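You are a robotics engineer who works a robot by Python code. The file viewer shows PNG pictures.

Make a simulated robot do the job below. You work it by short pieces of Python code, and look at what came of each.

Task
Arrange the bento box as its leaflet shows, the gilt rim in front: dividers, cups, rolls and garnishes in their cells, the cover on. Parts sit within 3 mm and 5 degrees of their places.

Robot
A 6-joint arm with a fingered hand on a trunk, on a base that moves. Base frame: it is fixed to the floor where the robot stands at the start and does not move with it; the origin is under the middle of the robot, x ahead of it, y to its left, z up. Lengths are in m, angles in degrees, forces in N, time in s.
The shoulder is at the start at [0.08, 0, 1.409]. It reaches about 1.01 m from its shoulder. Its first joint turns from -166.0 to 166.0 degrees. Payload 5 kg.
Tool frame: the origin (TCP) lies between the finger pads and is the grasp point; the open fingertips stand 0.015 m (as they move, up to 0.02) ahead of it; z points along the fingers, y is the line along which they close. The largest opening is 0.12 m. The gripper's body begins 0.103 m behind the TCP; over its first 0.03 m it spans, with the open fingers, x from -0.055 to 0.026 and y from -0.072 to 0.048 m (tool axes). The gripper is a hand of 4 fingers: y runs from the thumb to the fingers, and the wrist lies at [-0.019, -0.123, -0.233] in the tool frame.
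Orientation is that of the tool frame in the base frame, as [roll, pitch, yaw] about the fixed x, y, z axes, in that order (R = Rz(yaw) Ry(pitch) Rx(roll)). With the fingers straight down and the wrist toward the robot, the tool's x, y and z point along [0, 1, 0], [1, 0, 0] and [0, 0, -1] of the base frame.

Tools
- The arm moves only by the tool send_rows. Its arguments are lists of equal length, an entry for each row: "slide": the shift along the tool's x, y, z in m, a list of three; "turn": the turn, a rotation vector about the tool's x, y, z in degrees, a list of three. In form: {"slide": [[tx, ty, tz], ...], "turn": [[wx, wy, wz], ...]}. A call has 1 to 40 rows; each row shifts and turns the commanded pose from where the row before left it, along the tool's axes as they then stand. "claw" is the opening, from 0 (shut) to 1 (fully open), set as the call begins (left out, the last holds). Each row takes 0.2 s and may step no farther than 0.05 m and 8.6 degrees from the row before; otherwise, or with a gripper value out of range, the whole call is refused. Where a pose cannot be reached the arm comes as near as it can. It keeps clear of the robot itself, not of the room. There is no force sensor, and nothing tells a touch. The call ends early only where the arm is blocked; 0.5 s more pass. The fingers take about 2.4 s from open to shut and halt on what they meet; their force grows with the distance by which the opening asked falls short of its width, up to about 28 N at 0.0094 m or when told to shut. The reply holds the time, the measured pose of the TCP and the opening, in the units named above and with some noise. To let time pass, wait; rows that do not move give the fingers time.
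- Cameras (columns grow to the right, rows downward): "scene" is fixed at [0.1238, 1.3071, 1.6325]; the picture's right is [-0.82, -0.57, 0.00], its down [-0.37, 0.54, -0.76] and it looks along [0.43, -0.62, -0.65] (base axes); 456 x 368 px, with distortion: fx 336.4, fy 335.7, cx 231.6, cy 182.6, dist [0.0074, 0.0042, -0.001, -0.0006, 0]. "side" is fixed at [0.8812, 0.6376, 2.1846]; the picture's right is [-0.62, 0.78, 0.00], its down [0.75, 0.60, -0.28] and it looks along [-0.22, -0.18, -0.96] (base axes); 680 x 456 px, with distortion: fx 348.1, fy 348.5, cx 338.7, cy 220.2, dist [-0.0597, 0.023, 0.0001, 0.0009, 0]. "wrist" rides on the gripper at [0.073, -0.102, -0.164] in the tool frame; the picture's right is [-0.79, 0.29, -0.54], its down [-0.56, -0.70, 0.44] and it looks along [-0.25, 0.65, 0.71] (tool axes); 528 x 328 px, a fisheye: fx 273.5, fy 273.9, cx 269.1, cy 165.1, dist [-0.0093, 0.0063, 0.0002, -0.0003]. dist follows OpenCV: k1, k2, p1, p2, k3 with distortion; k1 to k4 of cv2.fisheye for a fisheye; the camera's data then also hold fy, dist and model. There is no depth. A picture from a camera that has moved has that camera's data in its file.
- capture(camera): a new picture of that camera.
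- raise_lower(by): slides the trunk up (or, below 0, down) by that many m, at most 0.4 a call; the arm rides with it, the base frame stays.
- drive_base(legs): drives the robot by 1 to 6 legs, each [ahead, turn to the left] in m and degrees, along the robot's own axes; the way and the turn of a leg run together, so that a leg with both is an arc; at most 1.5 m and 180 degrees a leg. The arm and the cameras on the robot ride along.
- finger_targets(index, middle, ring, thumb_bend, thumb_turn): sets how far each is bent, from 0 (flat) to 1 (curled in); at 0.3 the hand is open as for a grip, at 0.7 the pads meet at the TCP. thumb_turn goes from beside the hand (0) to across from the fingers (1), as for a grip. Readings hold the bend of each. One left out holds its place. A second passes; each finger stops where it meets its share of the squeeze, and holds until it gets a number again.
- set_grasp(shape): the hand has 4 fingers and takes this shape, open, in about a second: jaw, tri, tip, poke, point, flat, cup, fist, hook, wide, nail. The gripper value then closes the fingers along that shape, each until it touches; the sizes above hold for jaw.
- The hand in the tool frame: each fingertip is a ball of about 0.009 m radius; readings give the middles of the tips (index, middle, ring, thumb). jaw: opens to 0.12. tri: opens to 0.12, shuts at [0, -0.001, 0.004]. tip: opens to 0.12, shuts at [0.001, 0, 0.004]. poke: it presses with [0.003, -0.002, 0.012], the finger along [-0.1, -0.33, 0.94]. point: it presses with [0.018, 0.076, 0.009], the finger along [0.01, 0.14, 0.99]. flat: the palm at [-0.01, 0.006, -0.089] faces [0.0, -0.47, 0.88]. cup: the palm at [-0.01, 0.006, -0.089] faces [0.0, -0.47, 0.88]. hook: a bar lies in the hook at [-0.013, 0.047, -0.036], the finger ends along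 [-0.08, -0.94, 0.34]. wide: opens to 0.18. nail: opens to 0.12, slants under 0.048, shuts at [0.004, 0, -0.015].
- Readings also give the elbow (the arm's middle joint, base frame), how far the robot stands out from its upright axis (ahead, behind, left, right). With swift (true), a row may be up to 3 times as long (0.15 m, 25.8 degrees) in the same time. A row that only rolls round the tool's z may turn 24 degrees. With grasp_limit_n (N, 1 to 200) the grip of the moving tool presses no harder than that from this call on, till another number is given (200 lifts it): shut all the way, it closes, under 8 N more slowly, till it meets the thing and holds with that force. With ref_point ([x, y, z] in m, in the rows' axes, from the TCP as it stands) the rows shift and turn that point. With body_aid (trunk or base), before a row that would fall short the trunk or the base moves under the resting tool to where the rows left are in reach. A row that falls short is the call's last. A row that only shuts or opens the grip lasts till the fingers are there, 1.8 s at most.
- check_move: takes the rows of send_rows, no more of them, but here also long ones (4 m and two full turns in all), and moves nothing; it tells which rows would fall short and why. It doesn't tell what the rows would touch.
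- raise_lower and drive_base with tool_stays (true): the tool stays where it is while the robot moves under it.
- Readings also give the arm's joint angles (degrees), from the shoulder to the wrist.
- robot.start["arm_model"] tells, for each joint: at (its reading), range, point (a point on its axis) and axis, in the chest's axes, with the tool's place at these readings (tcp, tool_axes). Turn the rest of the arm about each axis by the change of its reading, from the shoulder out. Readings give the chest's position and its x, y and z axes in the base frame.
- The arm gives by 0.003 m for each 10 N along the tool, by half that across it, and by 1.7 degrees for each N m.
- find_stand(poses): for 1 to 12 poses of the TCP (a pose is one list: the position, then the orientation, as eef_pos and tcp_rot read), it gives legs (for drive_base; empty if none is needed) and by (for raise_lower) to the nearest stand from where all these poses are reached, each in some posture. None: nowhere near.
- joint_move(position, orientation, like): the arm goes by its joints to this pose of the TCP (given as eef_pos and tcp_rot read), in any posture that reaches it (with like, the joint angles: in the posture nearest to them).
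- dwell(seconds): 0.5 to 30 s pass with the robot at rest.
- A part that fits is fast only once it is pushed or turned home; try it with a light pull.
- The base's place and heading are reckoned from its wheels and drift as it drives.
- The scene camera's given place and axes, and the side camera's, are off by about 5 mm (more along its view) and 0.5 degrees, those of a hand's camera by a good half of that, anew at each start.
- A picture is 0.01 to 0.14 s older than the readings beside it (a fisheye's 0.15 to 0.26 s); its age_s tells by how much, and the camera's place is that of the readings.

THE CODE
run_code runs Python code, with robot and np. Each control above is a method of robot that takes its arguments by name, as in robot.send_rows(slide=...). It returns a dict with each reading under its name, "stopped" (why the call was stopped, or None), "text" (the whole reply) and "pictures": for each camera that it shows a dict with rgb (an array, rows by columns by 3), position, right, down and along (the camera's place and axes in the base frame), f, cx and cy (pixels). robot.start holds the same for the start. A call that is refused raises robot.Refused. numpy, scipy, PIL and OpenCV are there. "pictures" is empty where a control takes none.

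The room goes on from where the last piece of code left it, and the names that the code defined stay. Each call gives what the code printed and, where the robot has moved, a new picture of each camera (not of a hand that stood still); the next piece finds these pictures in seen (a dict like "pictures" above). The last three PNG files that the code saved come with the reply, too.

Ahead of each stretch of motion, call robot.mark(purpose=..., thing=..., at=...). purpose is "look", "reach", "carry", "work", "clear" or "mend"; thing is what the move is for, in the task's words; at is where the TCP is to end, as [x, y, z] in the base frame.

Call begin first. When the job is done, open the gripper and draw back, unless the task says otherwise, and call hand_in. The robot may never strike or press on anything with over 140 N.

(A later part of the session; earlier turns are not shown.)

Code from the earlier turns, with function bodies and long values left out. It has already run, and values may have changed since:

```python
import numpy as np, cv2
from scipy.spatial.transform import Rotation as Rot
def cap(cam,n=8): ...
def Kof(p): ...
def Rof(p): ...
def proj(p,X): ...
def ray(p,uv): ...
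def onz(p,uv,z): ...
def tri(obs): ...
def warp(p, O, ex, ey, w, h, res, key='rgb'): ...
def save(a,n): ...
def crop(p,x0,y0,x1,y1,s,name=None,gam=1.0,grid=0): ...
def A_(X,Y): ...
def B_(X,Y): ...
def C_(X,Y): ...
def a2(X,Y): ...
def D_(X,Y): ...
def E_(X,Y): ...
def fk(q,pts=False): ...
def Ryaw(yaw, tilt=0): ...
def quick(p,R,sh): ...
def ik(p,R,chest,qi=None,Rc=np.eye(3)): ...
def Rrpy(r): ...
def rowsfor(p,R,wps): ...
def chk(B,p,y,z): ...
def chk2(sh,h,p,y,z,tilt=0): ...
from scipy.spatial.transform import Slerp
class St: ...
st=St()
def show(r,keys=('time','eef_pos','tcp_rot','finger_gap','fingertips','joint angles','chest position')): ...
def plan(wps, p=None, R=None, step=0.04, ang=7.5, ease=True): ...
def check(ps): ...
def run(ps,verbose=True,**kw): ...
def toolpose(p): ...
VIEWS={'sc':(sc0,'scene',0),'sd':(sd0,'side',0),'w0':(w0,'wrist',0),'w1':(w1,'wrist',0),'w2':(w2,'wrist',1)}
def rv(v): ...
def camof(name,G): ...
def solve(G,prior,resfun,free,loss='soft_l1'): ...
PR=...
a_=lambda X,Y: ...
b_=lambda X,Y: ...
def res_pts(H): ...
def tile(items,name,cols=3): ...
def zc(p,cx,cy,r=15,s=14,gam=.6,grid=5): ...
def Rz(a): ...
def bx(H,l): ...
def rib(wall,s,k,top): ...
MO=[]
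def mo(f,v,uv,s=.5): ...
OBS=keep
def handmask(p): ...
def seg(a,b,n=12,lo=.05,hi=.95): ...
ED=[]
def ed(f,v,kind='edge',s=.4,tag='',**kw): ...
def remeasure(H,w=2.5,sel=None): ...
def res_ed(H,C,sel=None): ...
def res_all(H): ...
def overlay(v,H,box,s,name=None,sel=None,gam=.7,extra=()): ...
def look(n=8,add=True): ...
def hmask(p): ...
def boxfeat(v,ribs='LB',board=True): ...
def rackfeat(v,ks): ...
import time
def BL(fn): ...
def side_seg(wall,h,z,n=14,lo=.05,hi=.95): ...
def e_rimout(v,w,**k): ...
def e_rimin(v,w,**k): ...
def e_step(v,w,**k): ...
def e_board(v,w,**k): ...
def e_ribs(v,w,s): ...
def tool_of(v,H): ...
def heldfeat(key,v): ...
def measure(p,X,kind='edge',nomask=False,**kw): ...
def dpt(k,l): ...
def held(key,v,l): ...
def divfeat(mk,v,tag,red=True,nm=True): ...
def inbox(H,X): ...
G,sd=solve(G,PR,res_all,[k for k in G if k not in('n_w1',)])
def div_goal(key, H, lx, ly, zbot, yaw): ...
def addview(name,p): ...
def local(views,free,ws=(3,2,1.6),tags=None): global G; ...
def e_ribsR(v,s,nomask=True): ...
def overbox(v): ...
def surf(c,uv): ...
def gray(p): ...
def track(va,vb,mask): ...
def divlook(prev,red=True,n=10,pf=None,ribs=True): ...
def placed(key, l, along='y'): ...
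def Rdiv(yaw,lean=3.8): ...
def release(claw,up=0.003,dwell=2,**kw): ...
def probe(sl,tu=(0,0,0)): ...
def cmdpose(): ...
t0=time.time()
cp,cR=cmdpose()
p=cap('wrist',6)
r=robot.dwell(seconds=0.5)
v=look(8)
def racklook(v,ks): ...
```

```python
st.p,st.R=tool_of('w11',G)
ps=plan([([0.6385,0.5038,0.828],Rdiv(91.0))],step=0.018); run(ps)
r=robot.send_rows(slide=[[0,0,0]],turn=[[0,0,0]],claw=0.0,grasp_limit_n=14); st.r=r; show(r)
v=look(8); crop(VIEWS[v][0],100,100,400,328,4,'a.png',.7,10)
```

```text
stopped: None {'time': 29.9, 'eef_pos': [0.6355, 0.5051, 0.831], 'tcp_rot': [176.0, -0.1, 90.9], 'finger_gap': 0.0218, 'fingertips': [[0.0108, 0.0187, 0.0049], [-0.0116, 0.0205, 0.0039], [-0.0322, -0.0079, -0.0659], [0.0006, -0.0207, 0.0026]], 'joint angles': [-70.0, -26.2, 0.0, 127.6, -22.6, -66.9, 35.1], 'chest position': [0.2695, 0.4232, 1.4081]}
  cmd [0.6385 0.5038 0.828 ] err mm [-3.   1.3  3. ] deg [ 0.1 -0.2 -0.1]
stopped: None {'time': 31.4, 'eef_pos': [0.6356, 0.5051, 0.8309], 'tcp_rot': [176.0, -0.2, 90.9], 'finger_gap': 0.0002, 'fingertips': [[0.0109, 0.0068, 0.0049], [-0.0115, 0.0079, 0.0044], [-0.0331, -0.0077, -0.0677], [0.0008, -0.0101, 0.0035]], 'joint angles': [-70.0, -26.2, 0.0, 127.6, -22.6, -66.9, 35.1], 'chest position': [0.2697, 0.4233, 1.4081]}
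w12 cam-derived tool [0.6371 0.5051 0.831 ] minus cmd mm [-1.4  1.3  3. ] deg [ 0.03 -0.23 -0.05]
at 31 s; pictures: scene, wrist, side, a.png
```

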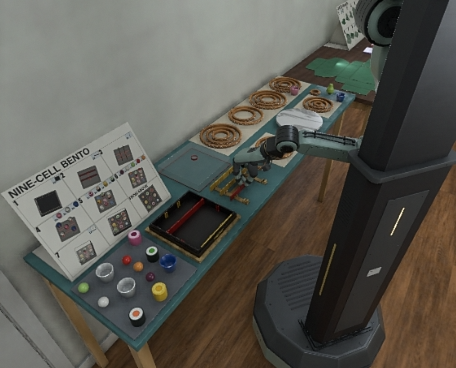

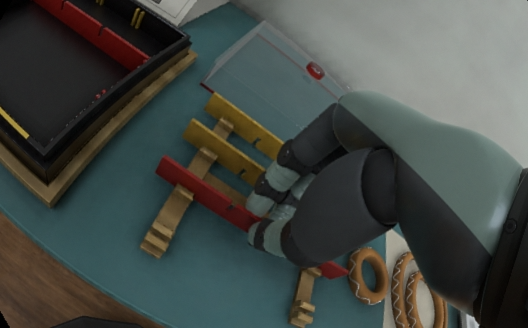

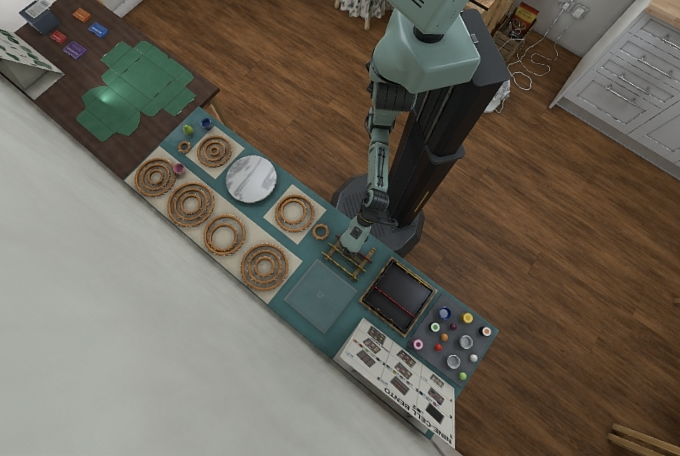

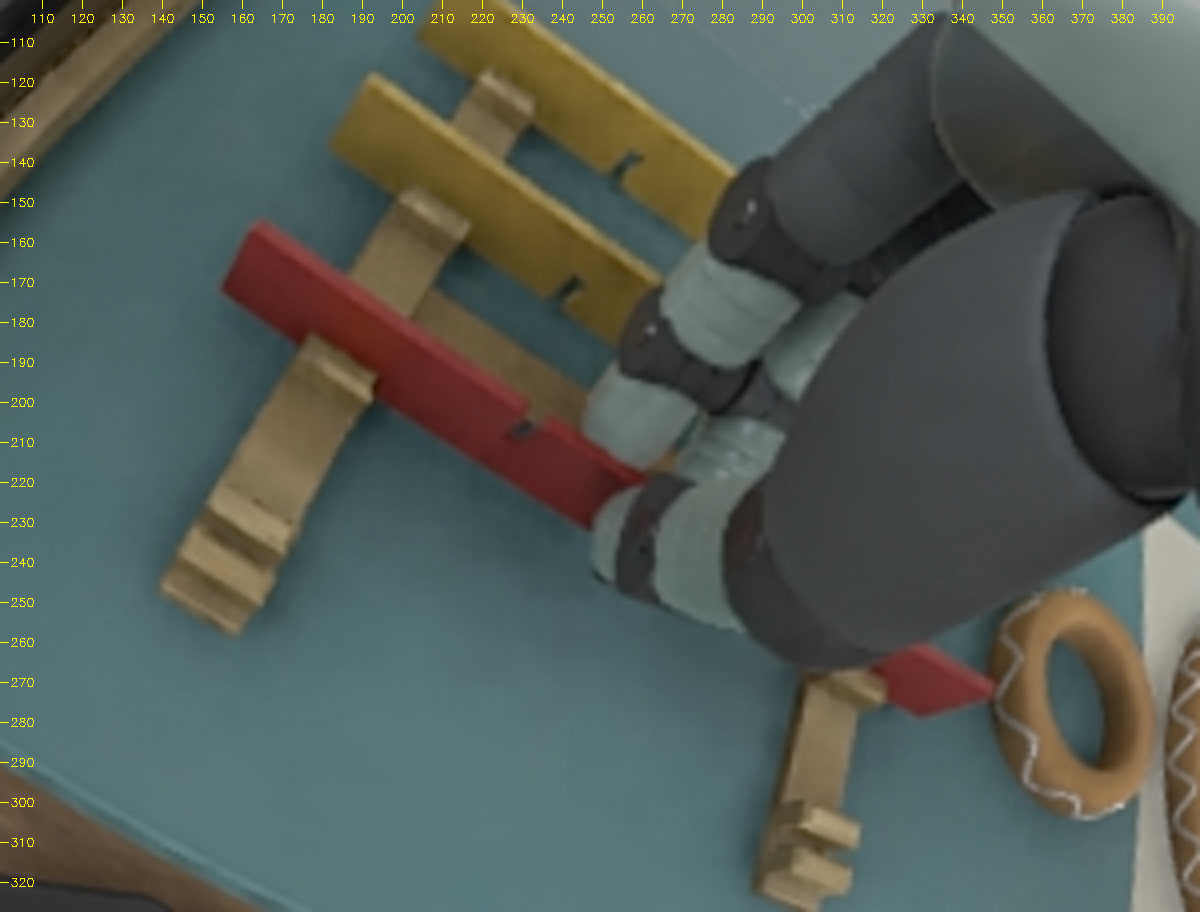

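```python
def divfeat(mk,v,tag,red=True,nm=True,ends=True):
    ch=np.array([-1,.5,.4]) if red else np.array([-.7,-.3,.8])
    E=lambda l,**k:ed(mk(l),v,tag=tag,s=.3,**k)
    E(seg([-1,1,0],[-1,1,1],7,.15,.85)); 
    if red:
        E(seg([-1,1,0],[-1,.2,0],16,.03,.95) if nm=='h' else seg([-1,.55,0],[-1,.2,0],8)); E(seg([1,1,1],[1,.4,1],14),chan=ch,mincon=6)
    else:
        E(seg([-1,1,0],[-1,.42,0],14) if nm=='h' else seg([-1,.58,0],[-1,.42,0],4)); E(seg([1,1,1],[1,.25,1],16),chan=ch,mincon=6)
    if nm!='h': E(seg([-1,1,0],[-1,.82,0],5,.15,.9))
    E(seg([-1,-1,0],[-1,-1,1],5,.2,.85),nomask=True); E(seg([-1,-.84,0],[-1,-1,0],4,.25,.8),nomask=True); E(seg([1,-.78,1],[1,-1,1],4,.2,.85),nomask=True,chan=ch,mincon=6)
    z0,z1=(.62,.95) if red else (.05,.38)
    E(lambda H:seg([-1,(H['notch'][0]+H['notch'][1])/H['dv'][0],z0],[-1,(H['notch'][0]+H['notch'][1])/H['dv'][0],z1],4,0,1),w=1.5)
def heldfit(v,init,red=True,nm='h',extra=()):
    key='h_'+v; ED[:]=[e for e in ED if e['tag']!=key]; G[key]=np.array(init,float); PR[key]=(G[key].copy(),np.array([.005,.001,.005,4,3,3]))
    divfeat(lambda l:held(key,v,l),v,key,red,nm); local([v],[key]+list(extra),ws=(4,2.5,1.6,1.3),tags=None if extra else [key]); return key
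key=heldfit('w12',[0,-0.0015,0.0135,5,0,0],nm='r'); overlay('w12',G,(130,130,370,300),6,'a.png')
```

```text
resid [('h_w12', 7, -0.01), ('h_w12', 8, 0.01), ('h_w12', 14, 0.04), ('h_w12', 5, -0.03), ('h_w12', 5, 0.04), ('h_w12', 4, 0.14), ('h_w12', 4, -0.18), ('h_w12', 4, 0.06)]
h_w12 [-0.0019 -0.0031  0.0132  3.3685  0.2981 -0.2207] sd [0.0001 0.0002 0.0003 0.2668 0.1847 0.109 ]
at 31 s; pictures: a.png
```

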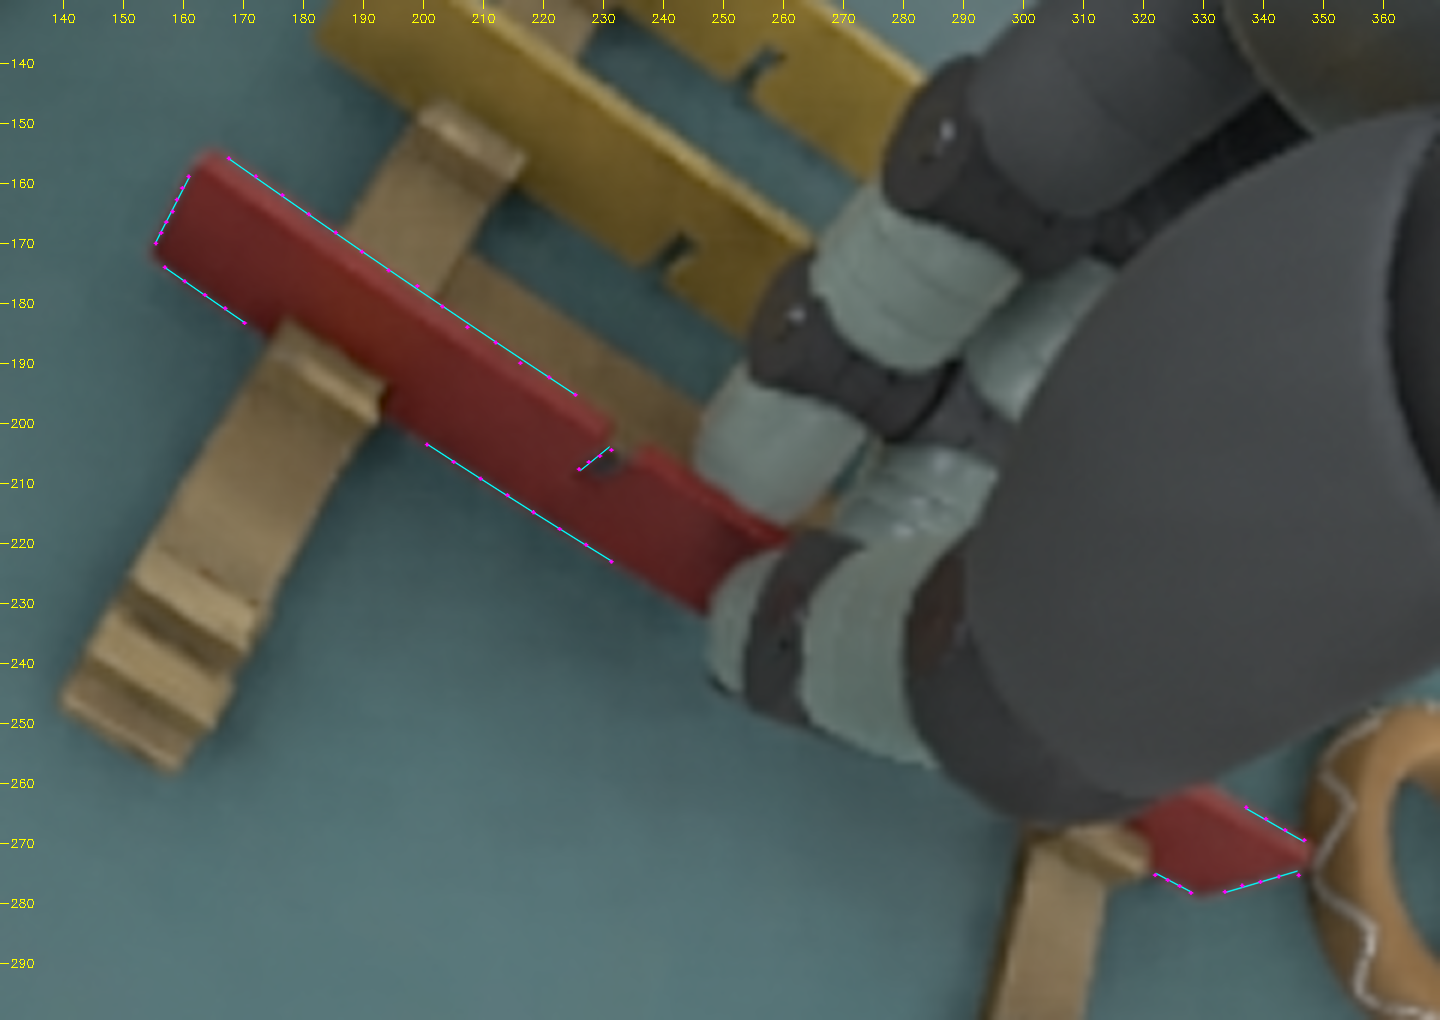

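```python
def path(wps,p=None,R=None,step=0.04,ang=7.5,up=(.4,.75),down=(.7,.35,.12),rnd=0.02):
    # corner-rounded path through waypoints with a speed ramp at both ends
    p=st.p if p is None else p; R=st.R if R is None else R
    P=np.array([np.array(p,float)]+[np.array(w[0],float) for w in wps]); RR=[R]+[w[1] for w in wps]; cost=[0]
    for i in range(len(wps)):
        a=np.linalg.norm(Rot.from_matrix(RR[i].T@RR[i+1]).as_rotvec(degrees=True))
        cost.append(cost[-1]+max(np.linalg.norm(P[i+1]-P[i])/step,a/ang,1e-3))
    cost=np.array(cost); tot=cost[-1]; sl=Slerp(cost,Rot.from_matrix(RR))
    m=max(int(np.ceil(tot-sum(up)-sum(down))),0); w=np.array(list(up)+[1.]*m+list(down))
    s=np.cumsum(w)/w.sum()*tot; s[-1]=tot
    f=lambda x:np.array([np.interp(x,cost,P[:,k]) for k in range(3)])
    out=[]
    for x in s:
        h=min(rnd/step,x,tot-x); out.append((np.mean([f(x+u*h) for u in np.linspace(-1,1,7)],0),sl(min(x,tot)).as_matrix()))
    return out
def still(ps,n=1): return ps+[ps[-1]]*n
def sync():
    st.p,st.R=cmdpose(); print('commanded',st.p,Rot.from_matrix(st.R).as_euler('xyz',degrees=True))
def go(ps,**kw):
    c=check(ps)
    if not c.startswith('every'): raise RuntimeError(c)
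    return run(ps,**kw)
sync()
g=div_goal(key,G,-0.031,0,G['rim'][2]+0.006,90); print(g[0],Rot.from_matrix(g[1]).as_euler('xyz',degrees=True))
robot.mark(purpose='carry',thing='second red divider',at=[round(float(g[0][0]),3),round(float(g[0][1]),3),0.833])
ps=[(st.p+[0,0,0.006],st.R),(st.p+[0,0,0.02],st.R)]
ps+=path([(st.p+[0,0.004,0.043],st.R),(st.p+[0,0.04,0.048],st.R),(g[0]+[0,-0.03,0.013],g[1]),g],p=ps[-1][0],R=st.R,up=(.6,))
go(still(ps)); v=look(12); crop(VIEWS[v][0],60,40,400,328,4,'a.png',.6,10)
```

```text
commanded [0.6351 0.5049 0.8325] [176.3438  -0.1926  91.0528]
[0.6427 0.7561 0.865 ] [176.6309   0.2914  90.7051]
stopped: None {'time': 34.3, 'eef_pos': [0.6423, 0.756, 0.865], 'tcp_rot': [176.9, 0.4, 90.6], 'finger_gap': 0.0, 'fingertips': [[0.0109, 0.0068, 0.0049], [-0.0132, 0.0086, 0.0045], [-0.033, -0.0049, -0.0765], [0.0, -0.0087, 0.0029]], 'joint angles': [-101.0, 4.1, 0.0, 106.8, -35.5, -90.5, 56.8], 'chest position': [0.2697, 0.4233, 1.4081]}
  cmd [0.6427 0.7561 0.865 ] err mm [-0.4 -0.1 -0. ] deg [-0.11  0.27 -0.11]
w13 cam-derived tool [0.6426 0.7563 0.8639] minus cmd mm [-0.1  0.2 -1.1] deg [-0.02  0.15  0.16]
at 34 s; pictures: scene, wrist, side, a.png
```

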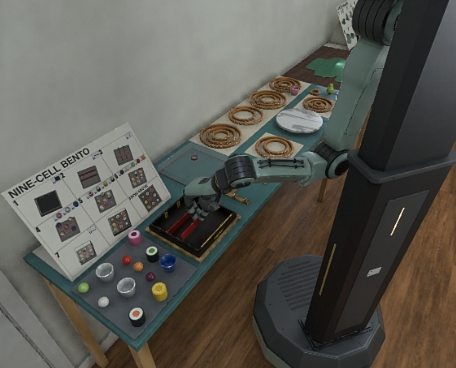

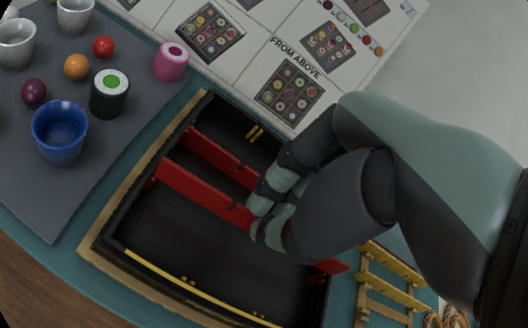

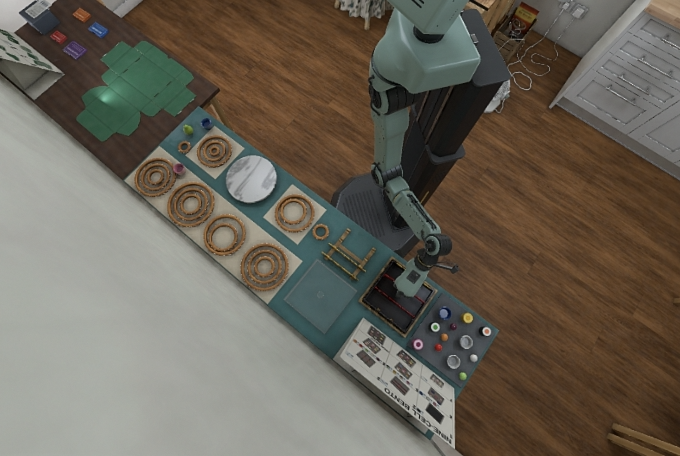

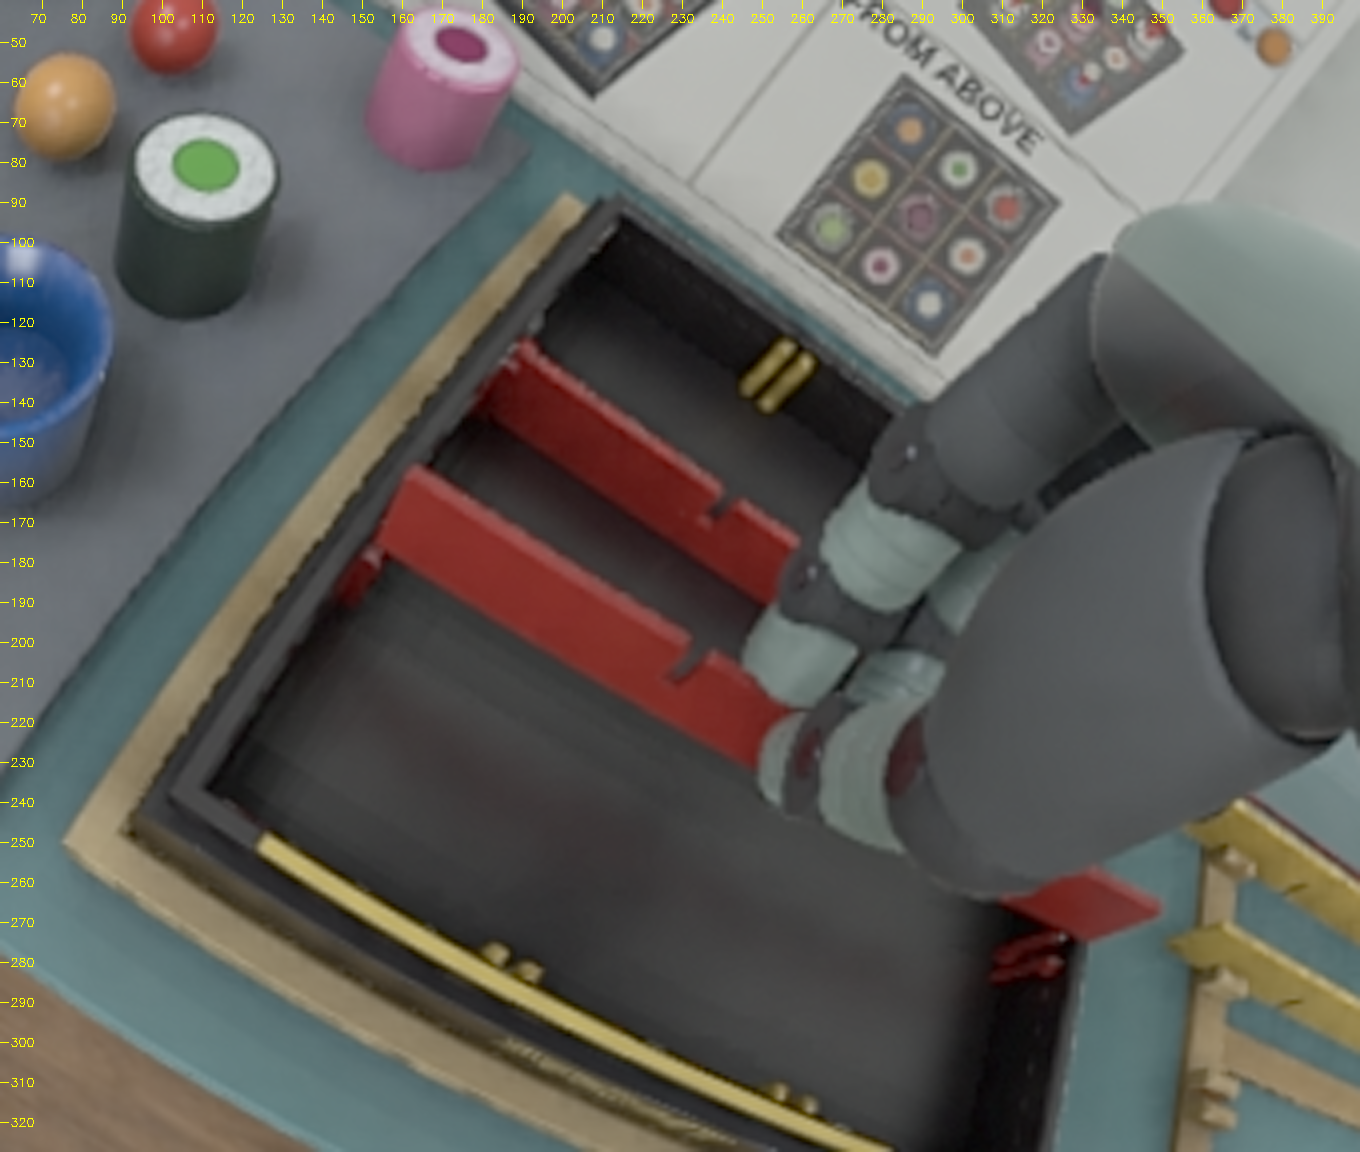

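```python
def e_gilt(v,n=20):
    for sg in (1,-1): ed(BL(lambda H,sg=sg:seg([-H['gilt'][0]+sg*H['gw'],H['gilt'][1],H['gilt'][2]],[-H['gilt'][0]+sg*H['gw'],-H['gilt'][1],H['gilt'][2]],n)),v,tag='gilt',chan=np.array([.4,.5,.1])*sg*-1,s=.4)
v='w13'; e_gilt(v); e_step(v,'L',lo=.15); e_board(v,'L'); e_ribs(v,'B',1); e_ribsR(v,-1)
ed(BL(lambda H:side_seg('B',H['rim'][1],H['rim'][2],12,.05,.5)),v,tag='rimoutB',chan=np.array([-.3,.7,.6]),mincon=5)
ed(BL(lambda H:side_seg('R',H['rim'][1],H['rim'][2],8,.7,.97)),v,tag='rimoutR',chan=np.array([-1,.5,.5]),mincon=4)
ed(BL(lambda H:seg([-H['board'][0],-H['board'][0],H['zt']],[-H['board'][0],H['board'][0],H['zt']],14)),v,tag='boardF',s=.5)
for s,k,uv in ((1,1,(183,277.5)),(1,-1,(191.3,281.6)),(-1,1,(254,312)),(-1,-1,(261.3,315))): mo(rib('F',s,k,1),v,uv,.6)
for k,uv in (('green_roll',(110.6,80.3)),('pink_roll',(174.7,50)),('red',(102.5,46.5)),('orange',(75.5,65.7))): OBS.append((k,v,np.array(uv)))
local([v],['n_'+v])
key=heldfit(v,[-0.002,-0.002,0.0135,5,-1,1])
ED[:]=[e for e in ED if e['v'] not in('w7','w8','w10')]; MO[:]=[m for m in MO if m[1] not in ('w7',)]
def fullfit(extra=()):
    global G
    used={e['v'] for e in ED}|{m[1] for m in MO}|{o[1] for o in OBS}
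    free=[k for k in G if not(k.startswith('n_') and k[2:] not in used) and not (k.startswith('h_') and k[2:] not in used) and k not in('h1c',)]
    t0=time.time(); G,sd=solve(G,PR,res_all,free); print('t',time.time()-t0)
    for k in ('mount','box','rib','rim','step','board','gilt','zt','dv')+tuple(extra): print(k,np.round(G[k],4),np.round(sd[k],4))
remeasure(G,1.6); fullfit([key,'n_w13','n_w11','n_w4','n_w2','y1','y2'])
print(inbox(G,held(key,v,[[0,1,0],[0,-1,0],[0,1,1],[0,-1,1]])(G))); overlay(v,G,(60,70,380,328),5,'a.png',gam=.55)
```

```text
resid [('gilt', 16, 0.03), ('gilt', 14, -0.13), ('stepL', 14, 0.0), ('boardL', 14, 0.15), ('rib', 4, -0.25), ('rib', 4, -0.3), ('rib', 5, 0.44), ('rib', 4, -0.13), ('rimoutB', 11, 0.05), ('rimoutR', 6, -0.27), ('boardF', 7, -0.05)]
n_w13 [-0.0019 -0.0004 -0.0002  0.1373 -0.0473 -0.1492] sd [0.0001 0.0001 0.0002 0.083  0.0648 0.0431]
resid [('h_w13', 7, 0.0), ('h_w13', 16, -0.02), ('h_w13', 14, 0.02), ('h_w13', 5, -0.05), ('h_w13', 4, 0.24), ('h_w13', 4, -0.17), ('h_w13', 4, 0.01)]
h_w13 [-0.002  -0.0013  0.0135  7.2075 -0.7112 -2.069 ] sd [0.0001 0.0002 0.0003 0.2714 0.1786 0.112 ]
t 57.0004358291626
mount [ 0.0019 -0.0021  0.0012 -0.3173 -0.2143  0.0458] [0.0006 0.0006 0.0007 0.0792 0.0753 0.1426]
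box [0.6723 0.7546 0.7872] [0.0008 0.0008 0.1471]
rib [0.0902 0.031  0.0035 0.8314 0.8095] [0.0003 0.0001 0.     0.0008 0.0009]
rim [0.0931 0.0984 0.8345] [0.0004 0.0004 0.0008]
step [0.1023 0.8265] [0.0003 0.001 ]
board [0.1122 0.8114] [0.0003 0.0008]
gilt [0.0963 0.0802 0.8353] [0.0003 0.0006 0.0008]
zt 0.8019 0.0009
dv [0.0924 0.8291 0.8051 0.0014] [0.0003 0.0008 0.0008 0.0002]
h_w13 [-0.002  -0.0012  0.0137  6.411  -0.7035 -1.8467] [0.0004 0.0004 0.0006 0.4836 0.2236 0.1919]
n_w13 [-0.0008 -0.0006  0.0004  0.126   0.0023 -0.1205] [0.0006 0.0007 0.0005 0.0825 0.0775 0.0618]
n_w11 [ 0.0005 -0.0007  0.     -0.3097  0.0663 -0.0458] [0.0006 0.0005 0.0005 0.077  0.0848 0.0627]
n_w4 [ 0.0006  0.0008 -0.0005  0.0849  0.0041  0.0052] [0.0006 0.0005 0.0005 0.0799 0.0788 0.0698]
n_w2 [-0.0004  0.0007  0.0002  0.0069 -0.0397  0.1881] [0.0005 0.0005 0.0005 0.0706 0.0692 0.0586]
y1 [0.6808 0.5047 0.87  ] [0.0007 0.0007 0.1837]
y2 [0.7259 0.5053 0.8308] [0.0008 0.0008 0.2111]
[[-0.0345  0.0917  0.8371]
 [-0.0287 -0.0931  0.84  ]
 [-0.0331  0.0921  0.861 ]
 [-0.0273 -0.0927  0.8639]]
at 34 s; pictures: a.png
```

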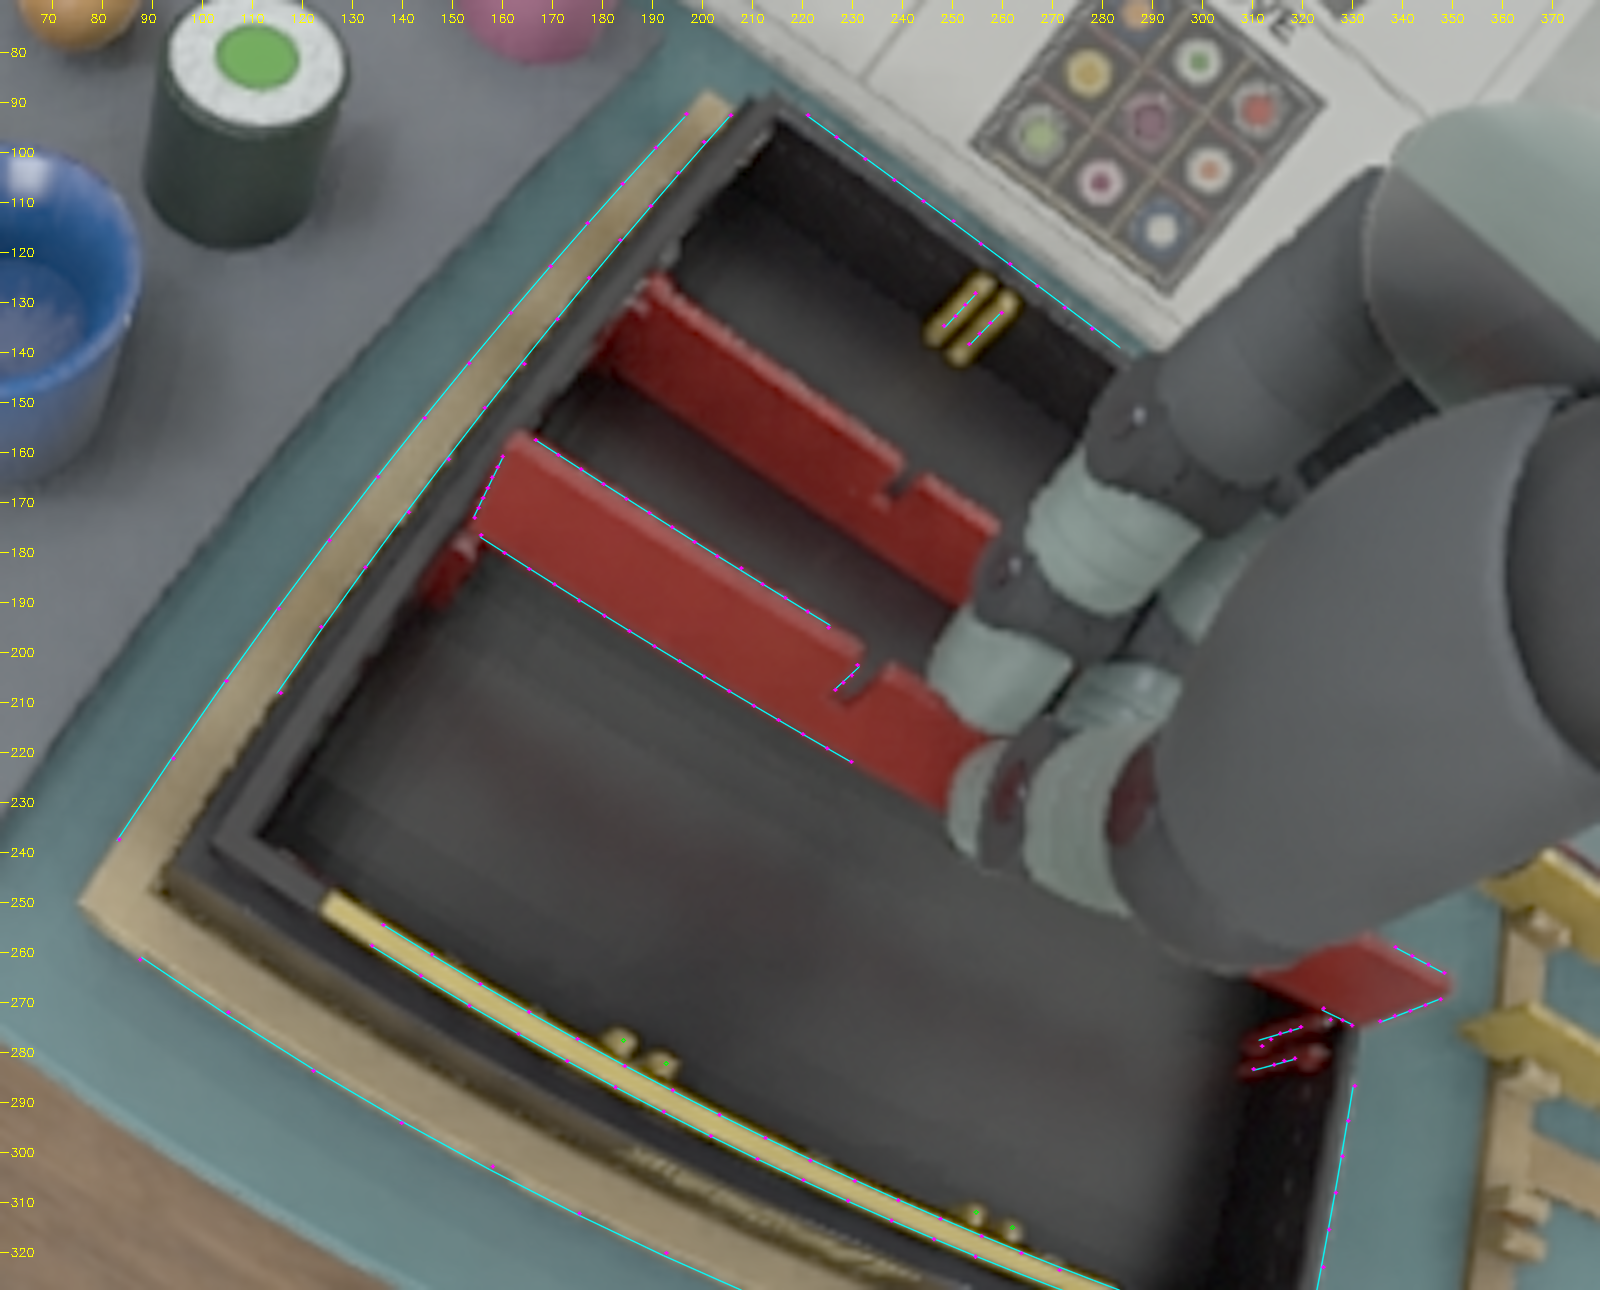

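```python
def relgoal(v,g,H=None):
    # command that moves the true pose (fitted in view v) to g
    tp,tR=tool_of(v,H or G); cp,cR=VIEWS[v][0]['cmd']; return cp+(g[0]-tp),(g[1]@tR.T)@cR
def lerp(g,fr):
    sl=Slerp([0,1],Rot.from_matrix([st.R,g[1]])); return [(st.p+(g[0]-st.p)*f,sl(f).as_matrix()) for f in fr]
g=relgoal('w13',div_goal(key,G,-0.031,0,G['rim'][2]+0.0015,90)); print(g[0]-st.p)
go(still(lerp(g,(.4,.8,1))))
def frontlook(prev):
    v=look(12); e_gilt(v); e_step(v,'L',lo=.15); e_board(v,'L'); e_ribs(v,'B',1); e_ribsR(v,-1)
    ed(BL(lambda H:side_seg('B',H['rim'][1],H['rim'][2],12,.05,.5)),v,tag='rimoutB',chan=np.array([-.3,.7,.6]),mincon=5)
    ed(BL(lambda H:side_seg('R',H['rim'][1],H['rim'][2],8,.7,.97)),v,tag='rimoutR',chan=np.array([-1,.5,.5]),mincon=4)
    ed(BL(lambda H:seg([-H['board'][0],-H['board'][0],H['zt']],[-H['board'][0],H['board'][0],H['zt']],14)),v,tag='boardF',s=.5)
    local([v],['n_'+v],ws=(3.5,2,1.6)); key=heldfit(v,G[prev]); print(tool_of(v,G)[0]-st.p)
    print(inbox(G,held(key,v,[[0,1,0],[0,-1,0],[0,1,1],[0,-1,1]])(G))); overlay(v,G,(60,70,380,328),5,'a.png',gam=.55); return v,key
v,key=frontlook(key)
```

```text
[-0.0008  0.0003 -0.0025]
stopped: None {'time': 35.3, 'eef_pos': [0.6414, 0.7563, 0.8618], 'tcp_rot': [173.5, -0.8, 88.9], 'finger_gap': 0.0, 'fingertips': [[0.0109, 0.0068, 0.0049], [-0.0132, 0.0086, 0.0045], [-0.033, -0.0049, -0.0765], [0.0, -0.0087, 0.0029]], 'joint angles': [-102.8, 3.0, 0.0, 106.3, -39.1, -88.9, 61.2], 'chest position': [0.2697, 0.4234, 1.4081]}
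  cmd [0.6419 0.7563 0.8625] err mm [-0.5 -0.  -0.7] deg [ 0.1   0.05 -0.04]
w14 cam-derived tool [0.6414 0.7562 0.8609] minus cmd mm [-0.5 -0.1 -1.6] deg [0.16 0.11 0.02]
resid [('gilt', 16, 0.14), ('gilt', 14, 0.0), ('stepL', 14, 0.11), ('boardL', 14, 0.37), ('rib', 4, -0.26), ('rib', 4, -0.37), ('rib', 4, -0.41), ('rib', 5, 0.06), ('rimoutB', 10, -0.86), ('rimoutR', 6, 0.68), ('boardF', 6, -0.38)]
n_w14 [ 0.0006  0.0001 -0.0003 -0.3294  0.6907 -0.059 ] sd [0.0001 0.0001 0.0002 0.0863 0.0698 0.0452]
resid [('h_w14', 7, 0.01), ('h_w14', 16, 0.03), ('h_w14', 14, -0.04), ('h_w14', 5, 0.01), ('h_w14', 4, -0.12), ('h_w14', 4, 0.14), ('h_w14', 4, -0.03)]
h_w14 [-0.002  -0.0014  0.0131  6.2447 -0.4931 -2.0423] sd [0.0001 0.0002 0.0003 0.2567 0.1728 0.1056]
[ 0.0001  0.     -0.0019]
[[-0.0307  0.0927  0.8353]
 [-0.0303 -0.0922  0.8355]
 [-0.0305  0.0928  0.8592]
 [-0.0301 -0.0921  0.8594]]
at 35 s; pictures: scene, wrist, side, a.png
```

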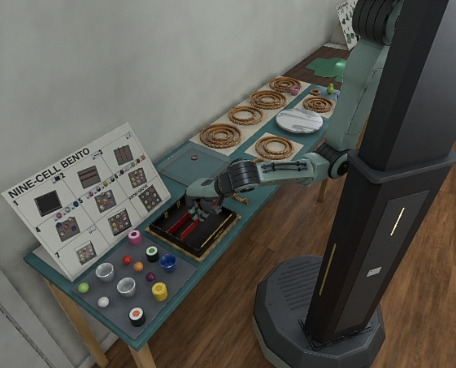

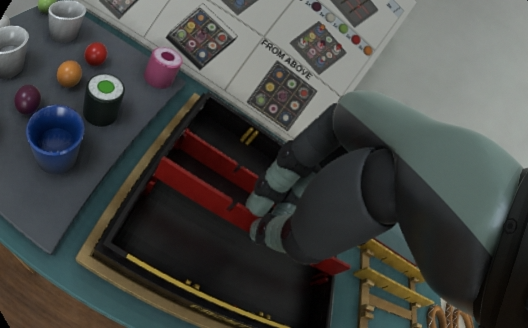

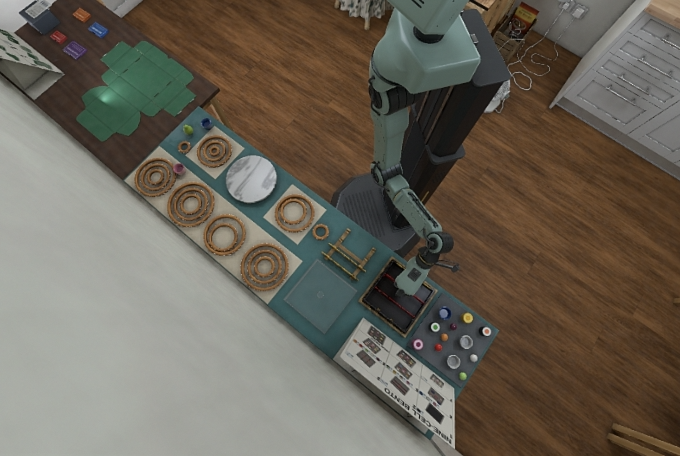

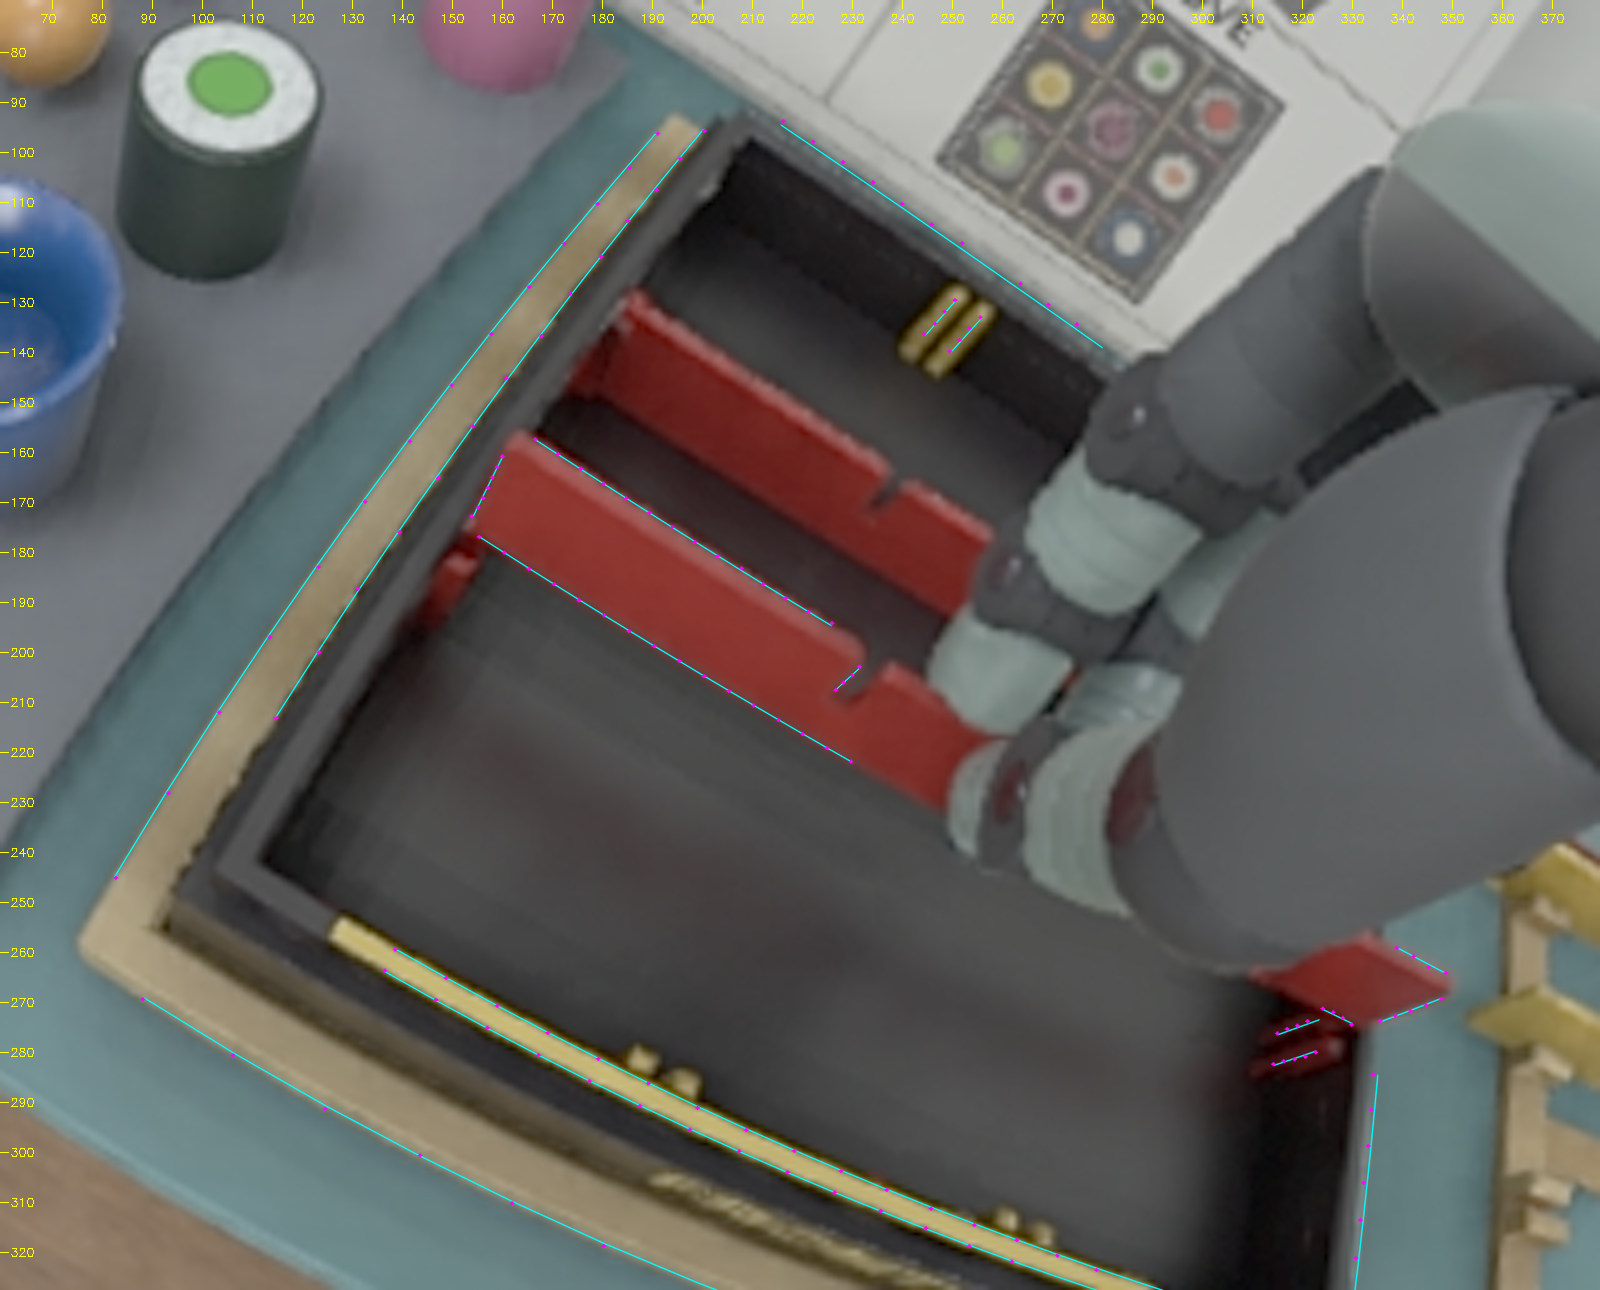

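```python
ED[:]=[e for e in ED if not(e['v']=='w14' and e['tag']=='rimoutB')]
def pfeat(key,v):
    ed(placed(key,seg([-1,.88,0],[-1,.2,0],12)),v,tag=key,s=.3,mincon=5); ed(placed(key,seg([1,.9,1],[1,.4,1],12)),v,tag=key,s=.3,mincon=5,chan=np.array([-1,.3,.3]))
ED[:]=[e for e in ED if e['tag']!='pB']
G['pB']=np.array([0.031,0,0.833,0.833,0]); PR['pB']=(G['pB'].copy(),np.array([.0007,.0003,.0005,.0005,2]))
pfeat('pB','w13'); local(['w13'],['pB'],tags=['pB']); pfeat('pB','w14')
for s,k,uv in ((1,1,(187.7,281.3)),(1,-1,(196.2,285.8)),(-1,1,(260.4,313.3)),(-1,-1,(267.9,316.3))): mo(rib('F',s,k,1),'w14',uv,.6)
for k,uv in (('green_roll',(105.2,86)),): mo((lambda X:lambda H:X)(G['P_'+k].copy()),'w14',uv,.4)
G['n_w14']=np.zeros(6); PR['n_w14']=(np.zeros(6),np.array([.001]*3+[.2]*3)); local(['w14'],['n_w14',key])
print(inbox(G,held(key,v,[[0,1,0],[0,-1,0],[0,1,1],[0,-1,1]])(G)))
rt=[np.array([rib(w,-1,k,1)(G),rib(w,-1,k,0)(G)]) for w in 'LR' for k in(1,-1)]
tile([overlay(v,G,(130,155,180,205),14,gam=.5,extra=rt),overlay(v,G,(305,250,355,300),14,gam=.5,extra=rt)],'a.png',2)
```

```text
resid [('pB', 12, 0.01), ('pB', 12, -0.01)]
pB [0.0311 0.     0.8331 0.833  1.4723] sd [0.0003 0.0003 0.0004 0.0005 0.4005]
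resid [('gilt', 16, 0.06), ('gilt', 14, -0.09), ('stepL', 14, 0.07), ('boardL', 14, 0.1), ('rib', 4, -0.22), ('rib', 4, -0.21), ('rib', 5, -0.21), ('rib', 5, 0.14), ('rimoutR', 6, -0.08), ('boardF', 6, -0.17), ('h_w14', 7, 0.01), ('h_w14', 16, 0.02), ('h_w14', 14, -0.03), ('h_w14', 5, 0.01), ('h_w14', 4, -0.08), ('h_w14', 4, 0.05), ('h_w14', 4, -0.02), ('pB', 12, -0.01), ('pB', 12, -0.02)]
n_w14 [ 0.0001 -0.0002  0.0011 -0.0544  0.2709 -0.0171] sd [0.0001 0.0001 0.0001 0.1014 0.0822 0.0472]
h_w14 [-0.002  -0.0014  0.0131  6.2431 -0.5494 -2.0348] sd [0.0001 0.0002 0.0003 0.2551 0.1722 0.1058]
[[-0.031   0.0925  0.8371]
 [-0.0305 -0.0924  0.8366]
 [-0.031   0.0924  0.861 ]
 [-0.0305 -0.0925  0.8605]]
at 35 s; pictures: a.png
```

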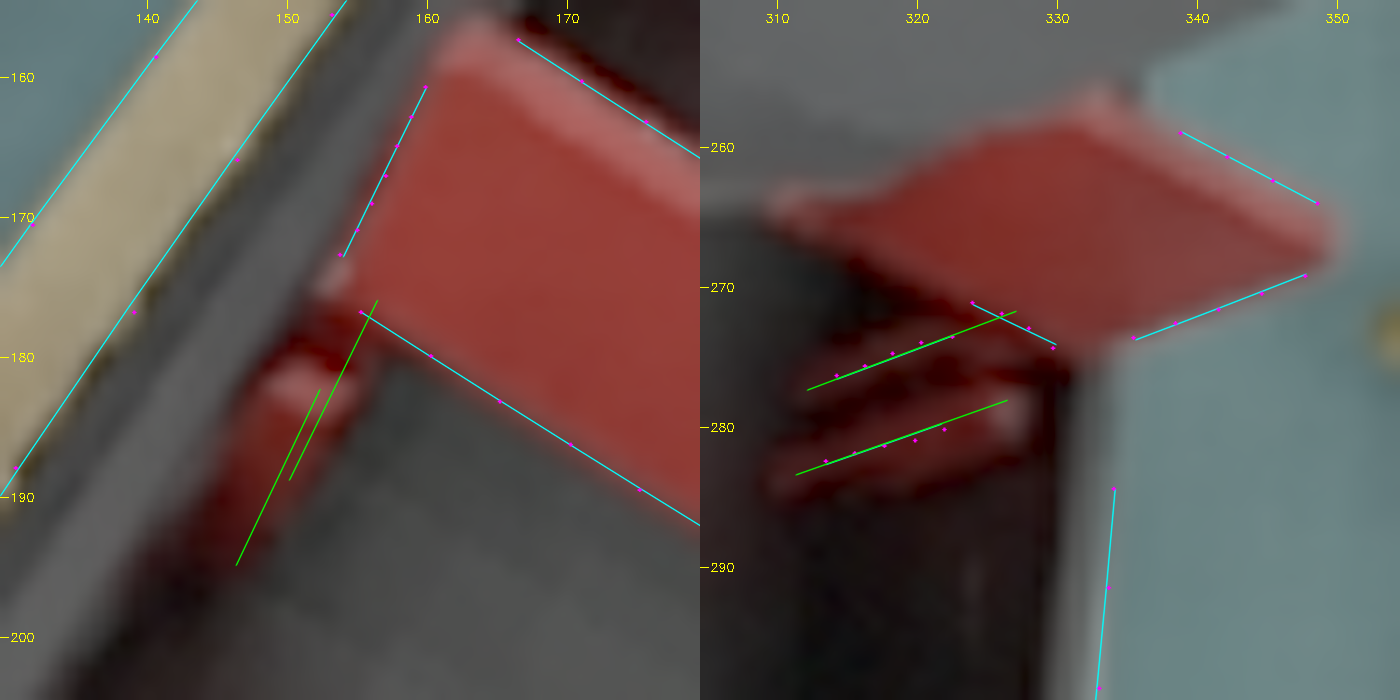

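```python
def imgshift(va,vb,boxes):
    out=[]
    for (x0,y0,x1,y1) in boxes:
        f=lambda v:(VIEWS[v][0]['f32']@np.array([1,-.5,-.5]))[y0:y1,x0:x1].astype(np.float32)
        a,b=f(va),f(vb); out.append(round(float(np.abs(a/a.max()-b/b.max()).mean()),3))
    return out
def quickheld(v,prev,red=True):
    key='h_'+v; G[key]=G[prev].copy(); PR[key]=(G[prev].copy(),np.array([.001,.001,.002,2,2,.7]))
    ch=np.array([-1,.5,.4]) if red else np.array([-.7,-.3,.8]); E=lambda l,**k:ed(held(key,v,l),v,tag=key,s=.3,**k)
    E(seg([-1,1,0],[-1,1,1],5,.6,.9)); E(seg([-1,.88,0],[-1,.42,0],12)); E(seg([1,1,1],[1,.4,1],14),chan=ch,mincon=6)
    E(seg([-1,-1,0],[-1,-1,1],4,.6,.9),nomask=True); E(seg([1,-.78,1],[1,-1,1],4,.2,.85),nomask=True,chan=ch,mincon=6)
    z0,z1=(.62,.95) if red else (.05,.38)
    E(lambda H:seg([-1,(H['notch'][0]+H['notch'][1])/H['dv'][0],z0],[-1,(H['notch'][0]+H['notch'][1])/H['dv'][0],z1],4,0,1),w=1.5)
    local([v],[key],ws=(3.5,2,1.5)); d=G[key]-G[prev]; print('change in grip',d); return key,d
def down(zs,d=(0,0,0)): return [(st.p+np.array(d)+[0,0,-z],st.R) for z in zs]
go(still(down((0.002,0.006,0.010,0.012),(-0.0002,0,0))))
v2=look(8); k2,d=quickheld(v2,key); overlay(v2,G,(130,130,370,300),5,'a.png',gam=.55)
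if abs(d[2])<0.0015 and abs(d[3])<2.5 and abs(d[4])<1:
    go(still(down((0.004,0.010,0.015,0.0168)))); v3=look(8); overlay(v3,G,(130,100,380,300),5,'b.png',gam=.55)
```

```text
stopped: None {'time': 36.4, 'eef_pos': [0.6427, 0.7554, 0.8506], 'tcp_rot': [173.5, -0.8, 89.0], 'finger_gap': 0.0, 'fingertips': [[0.0109, 0.0068, 0.0049], [-0.0109, 0.0084, 0.0033], [-0.033, -0.0049, -0.0765], [0.0, -0.0087, 0.0029]], 'joint angles': [-102.7, 2.5, 0.0, 104.8, -39.2, -87.2, 62.4], 'chest position': [0.2696, 0.4234, 1.4081]}
  cmd [0.6417 0.7563 0.8505] err mm [ 1.  -0.9  0.1] deg [0.1  0.05 0.06]
w15 cam-derived tool [0.6423 0.7561 0.8489] minus cmd mm [ 0.6 -0.2 -1.6] deg [0.23 0.11 0.12]
resid [('h_w15', 5, -0.0), ('h_w15', 12, 0.01), ('h_w15', 14, -0.01), ('h_w15', 4, 0.01), ('h_w15', 4, -0.01), ('h_w15', 4, -0.0)]
h_w15 [-0.002  -0.0019  0.0128  7.8703 -1.8728 -1.9965] sd [0.0001 0.0002 0.0003 0.3033 0.1995 0.13  ]
change in grip [-0.0001 -0.0005 -0.0003  1.6272 -1.3233  0.0383]
at 36 s; pictures: scene, wrist, side, a.png
```

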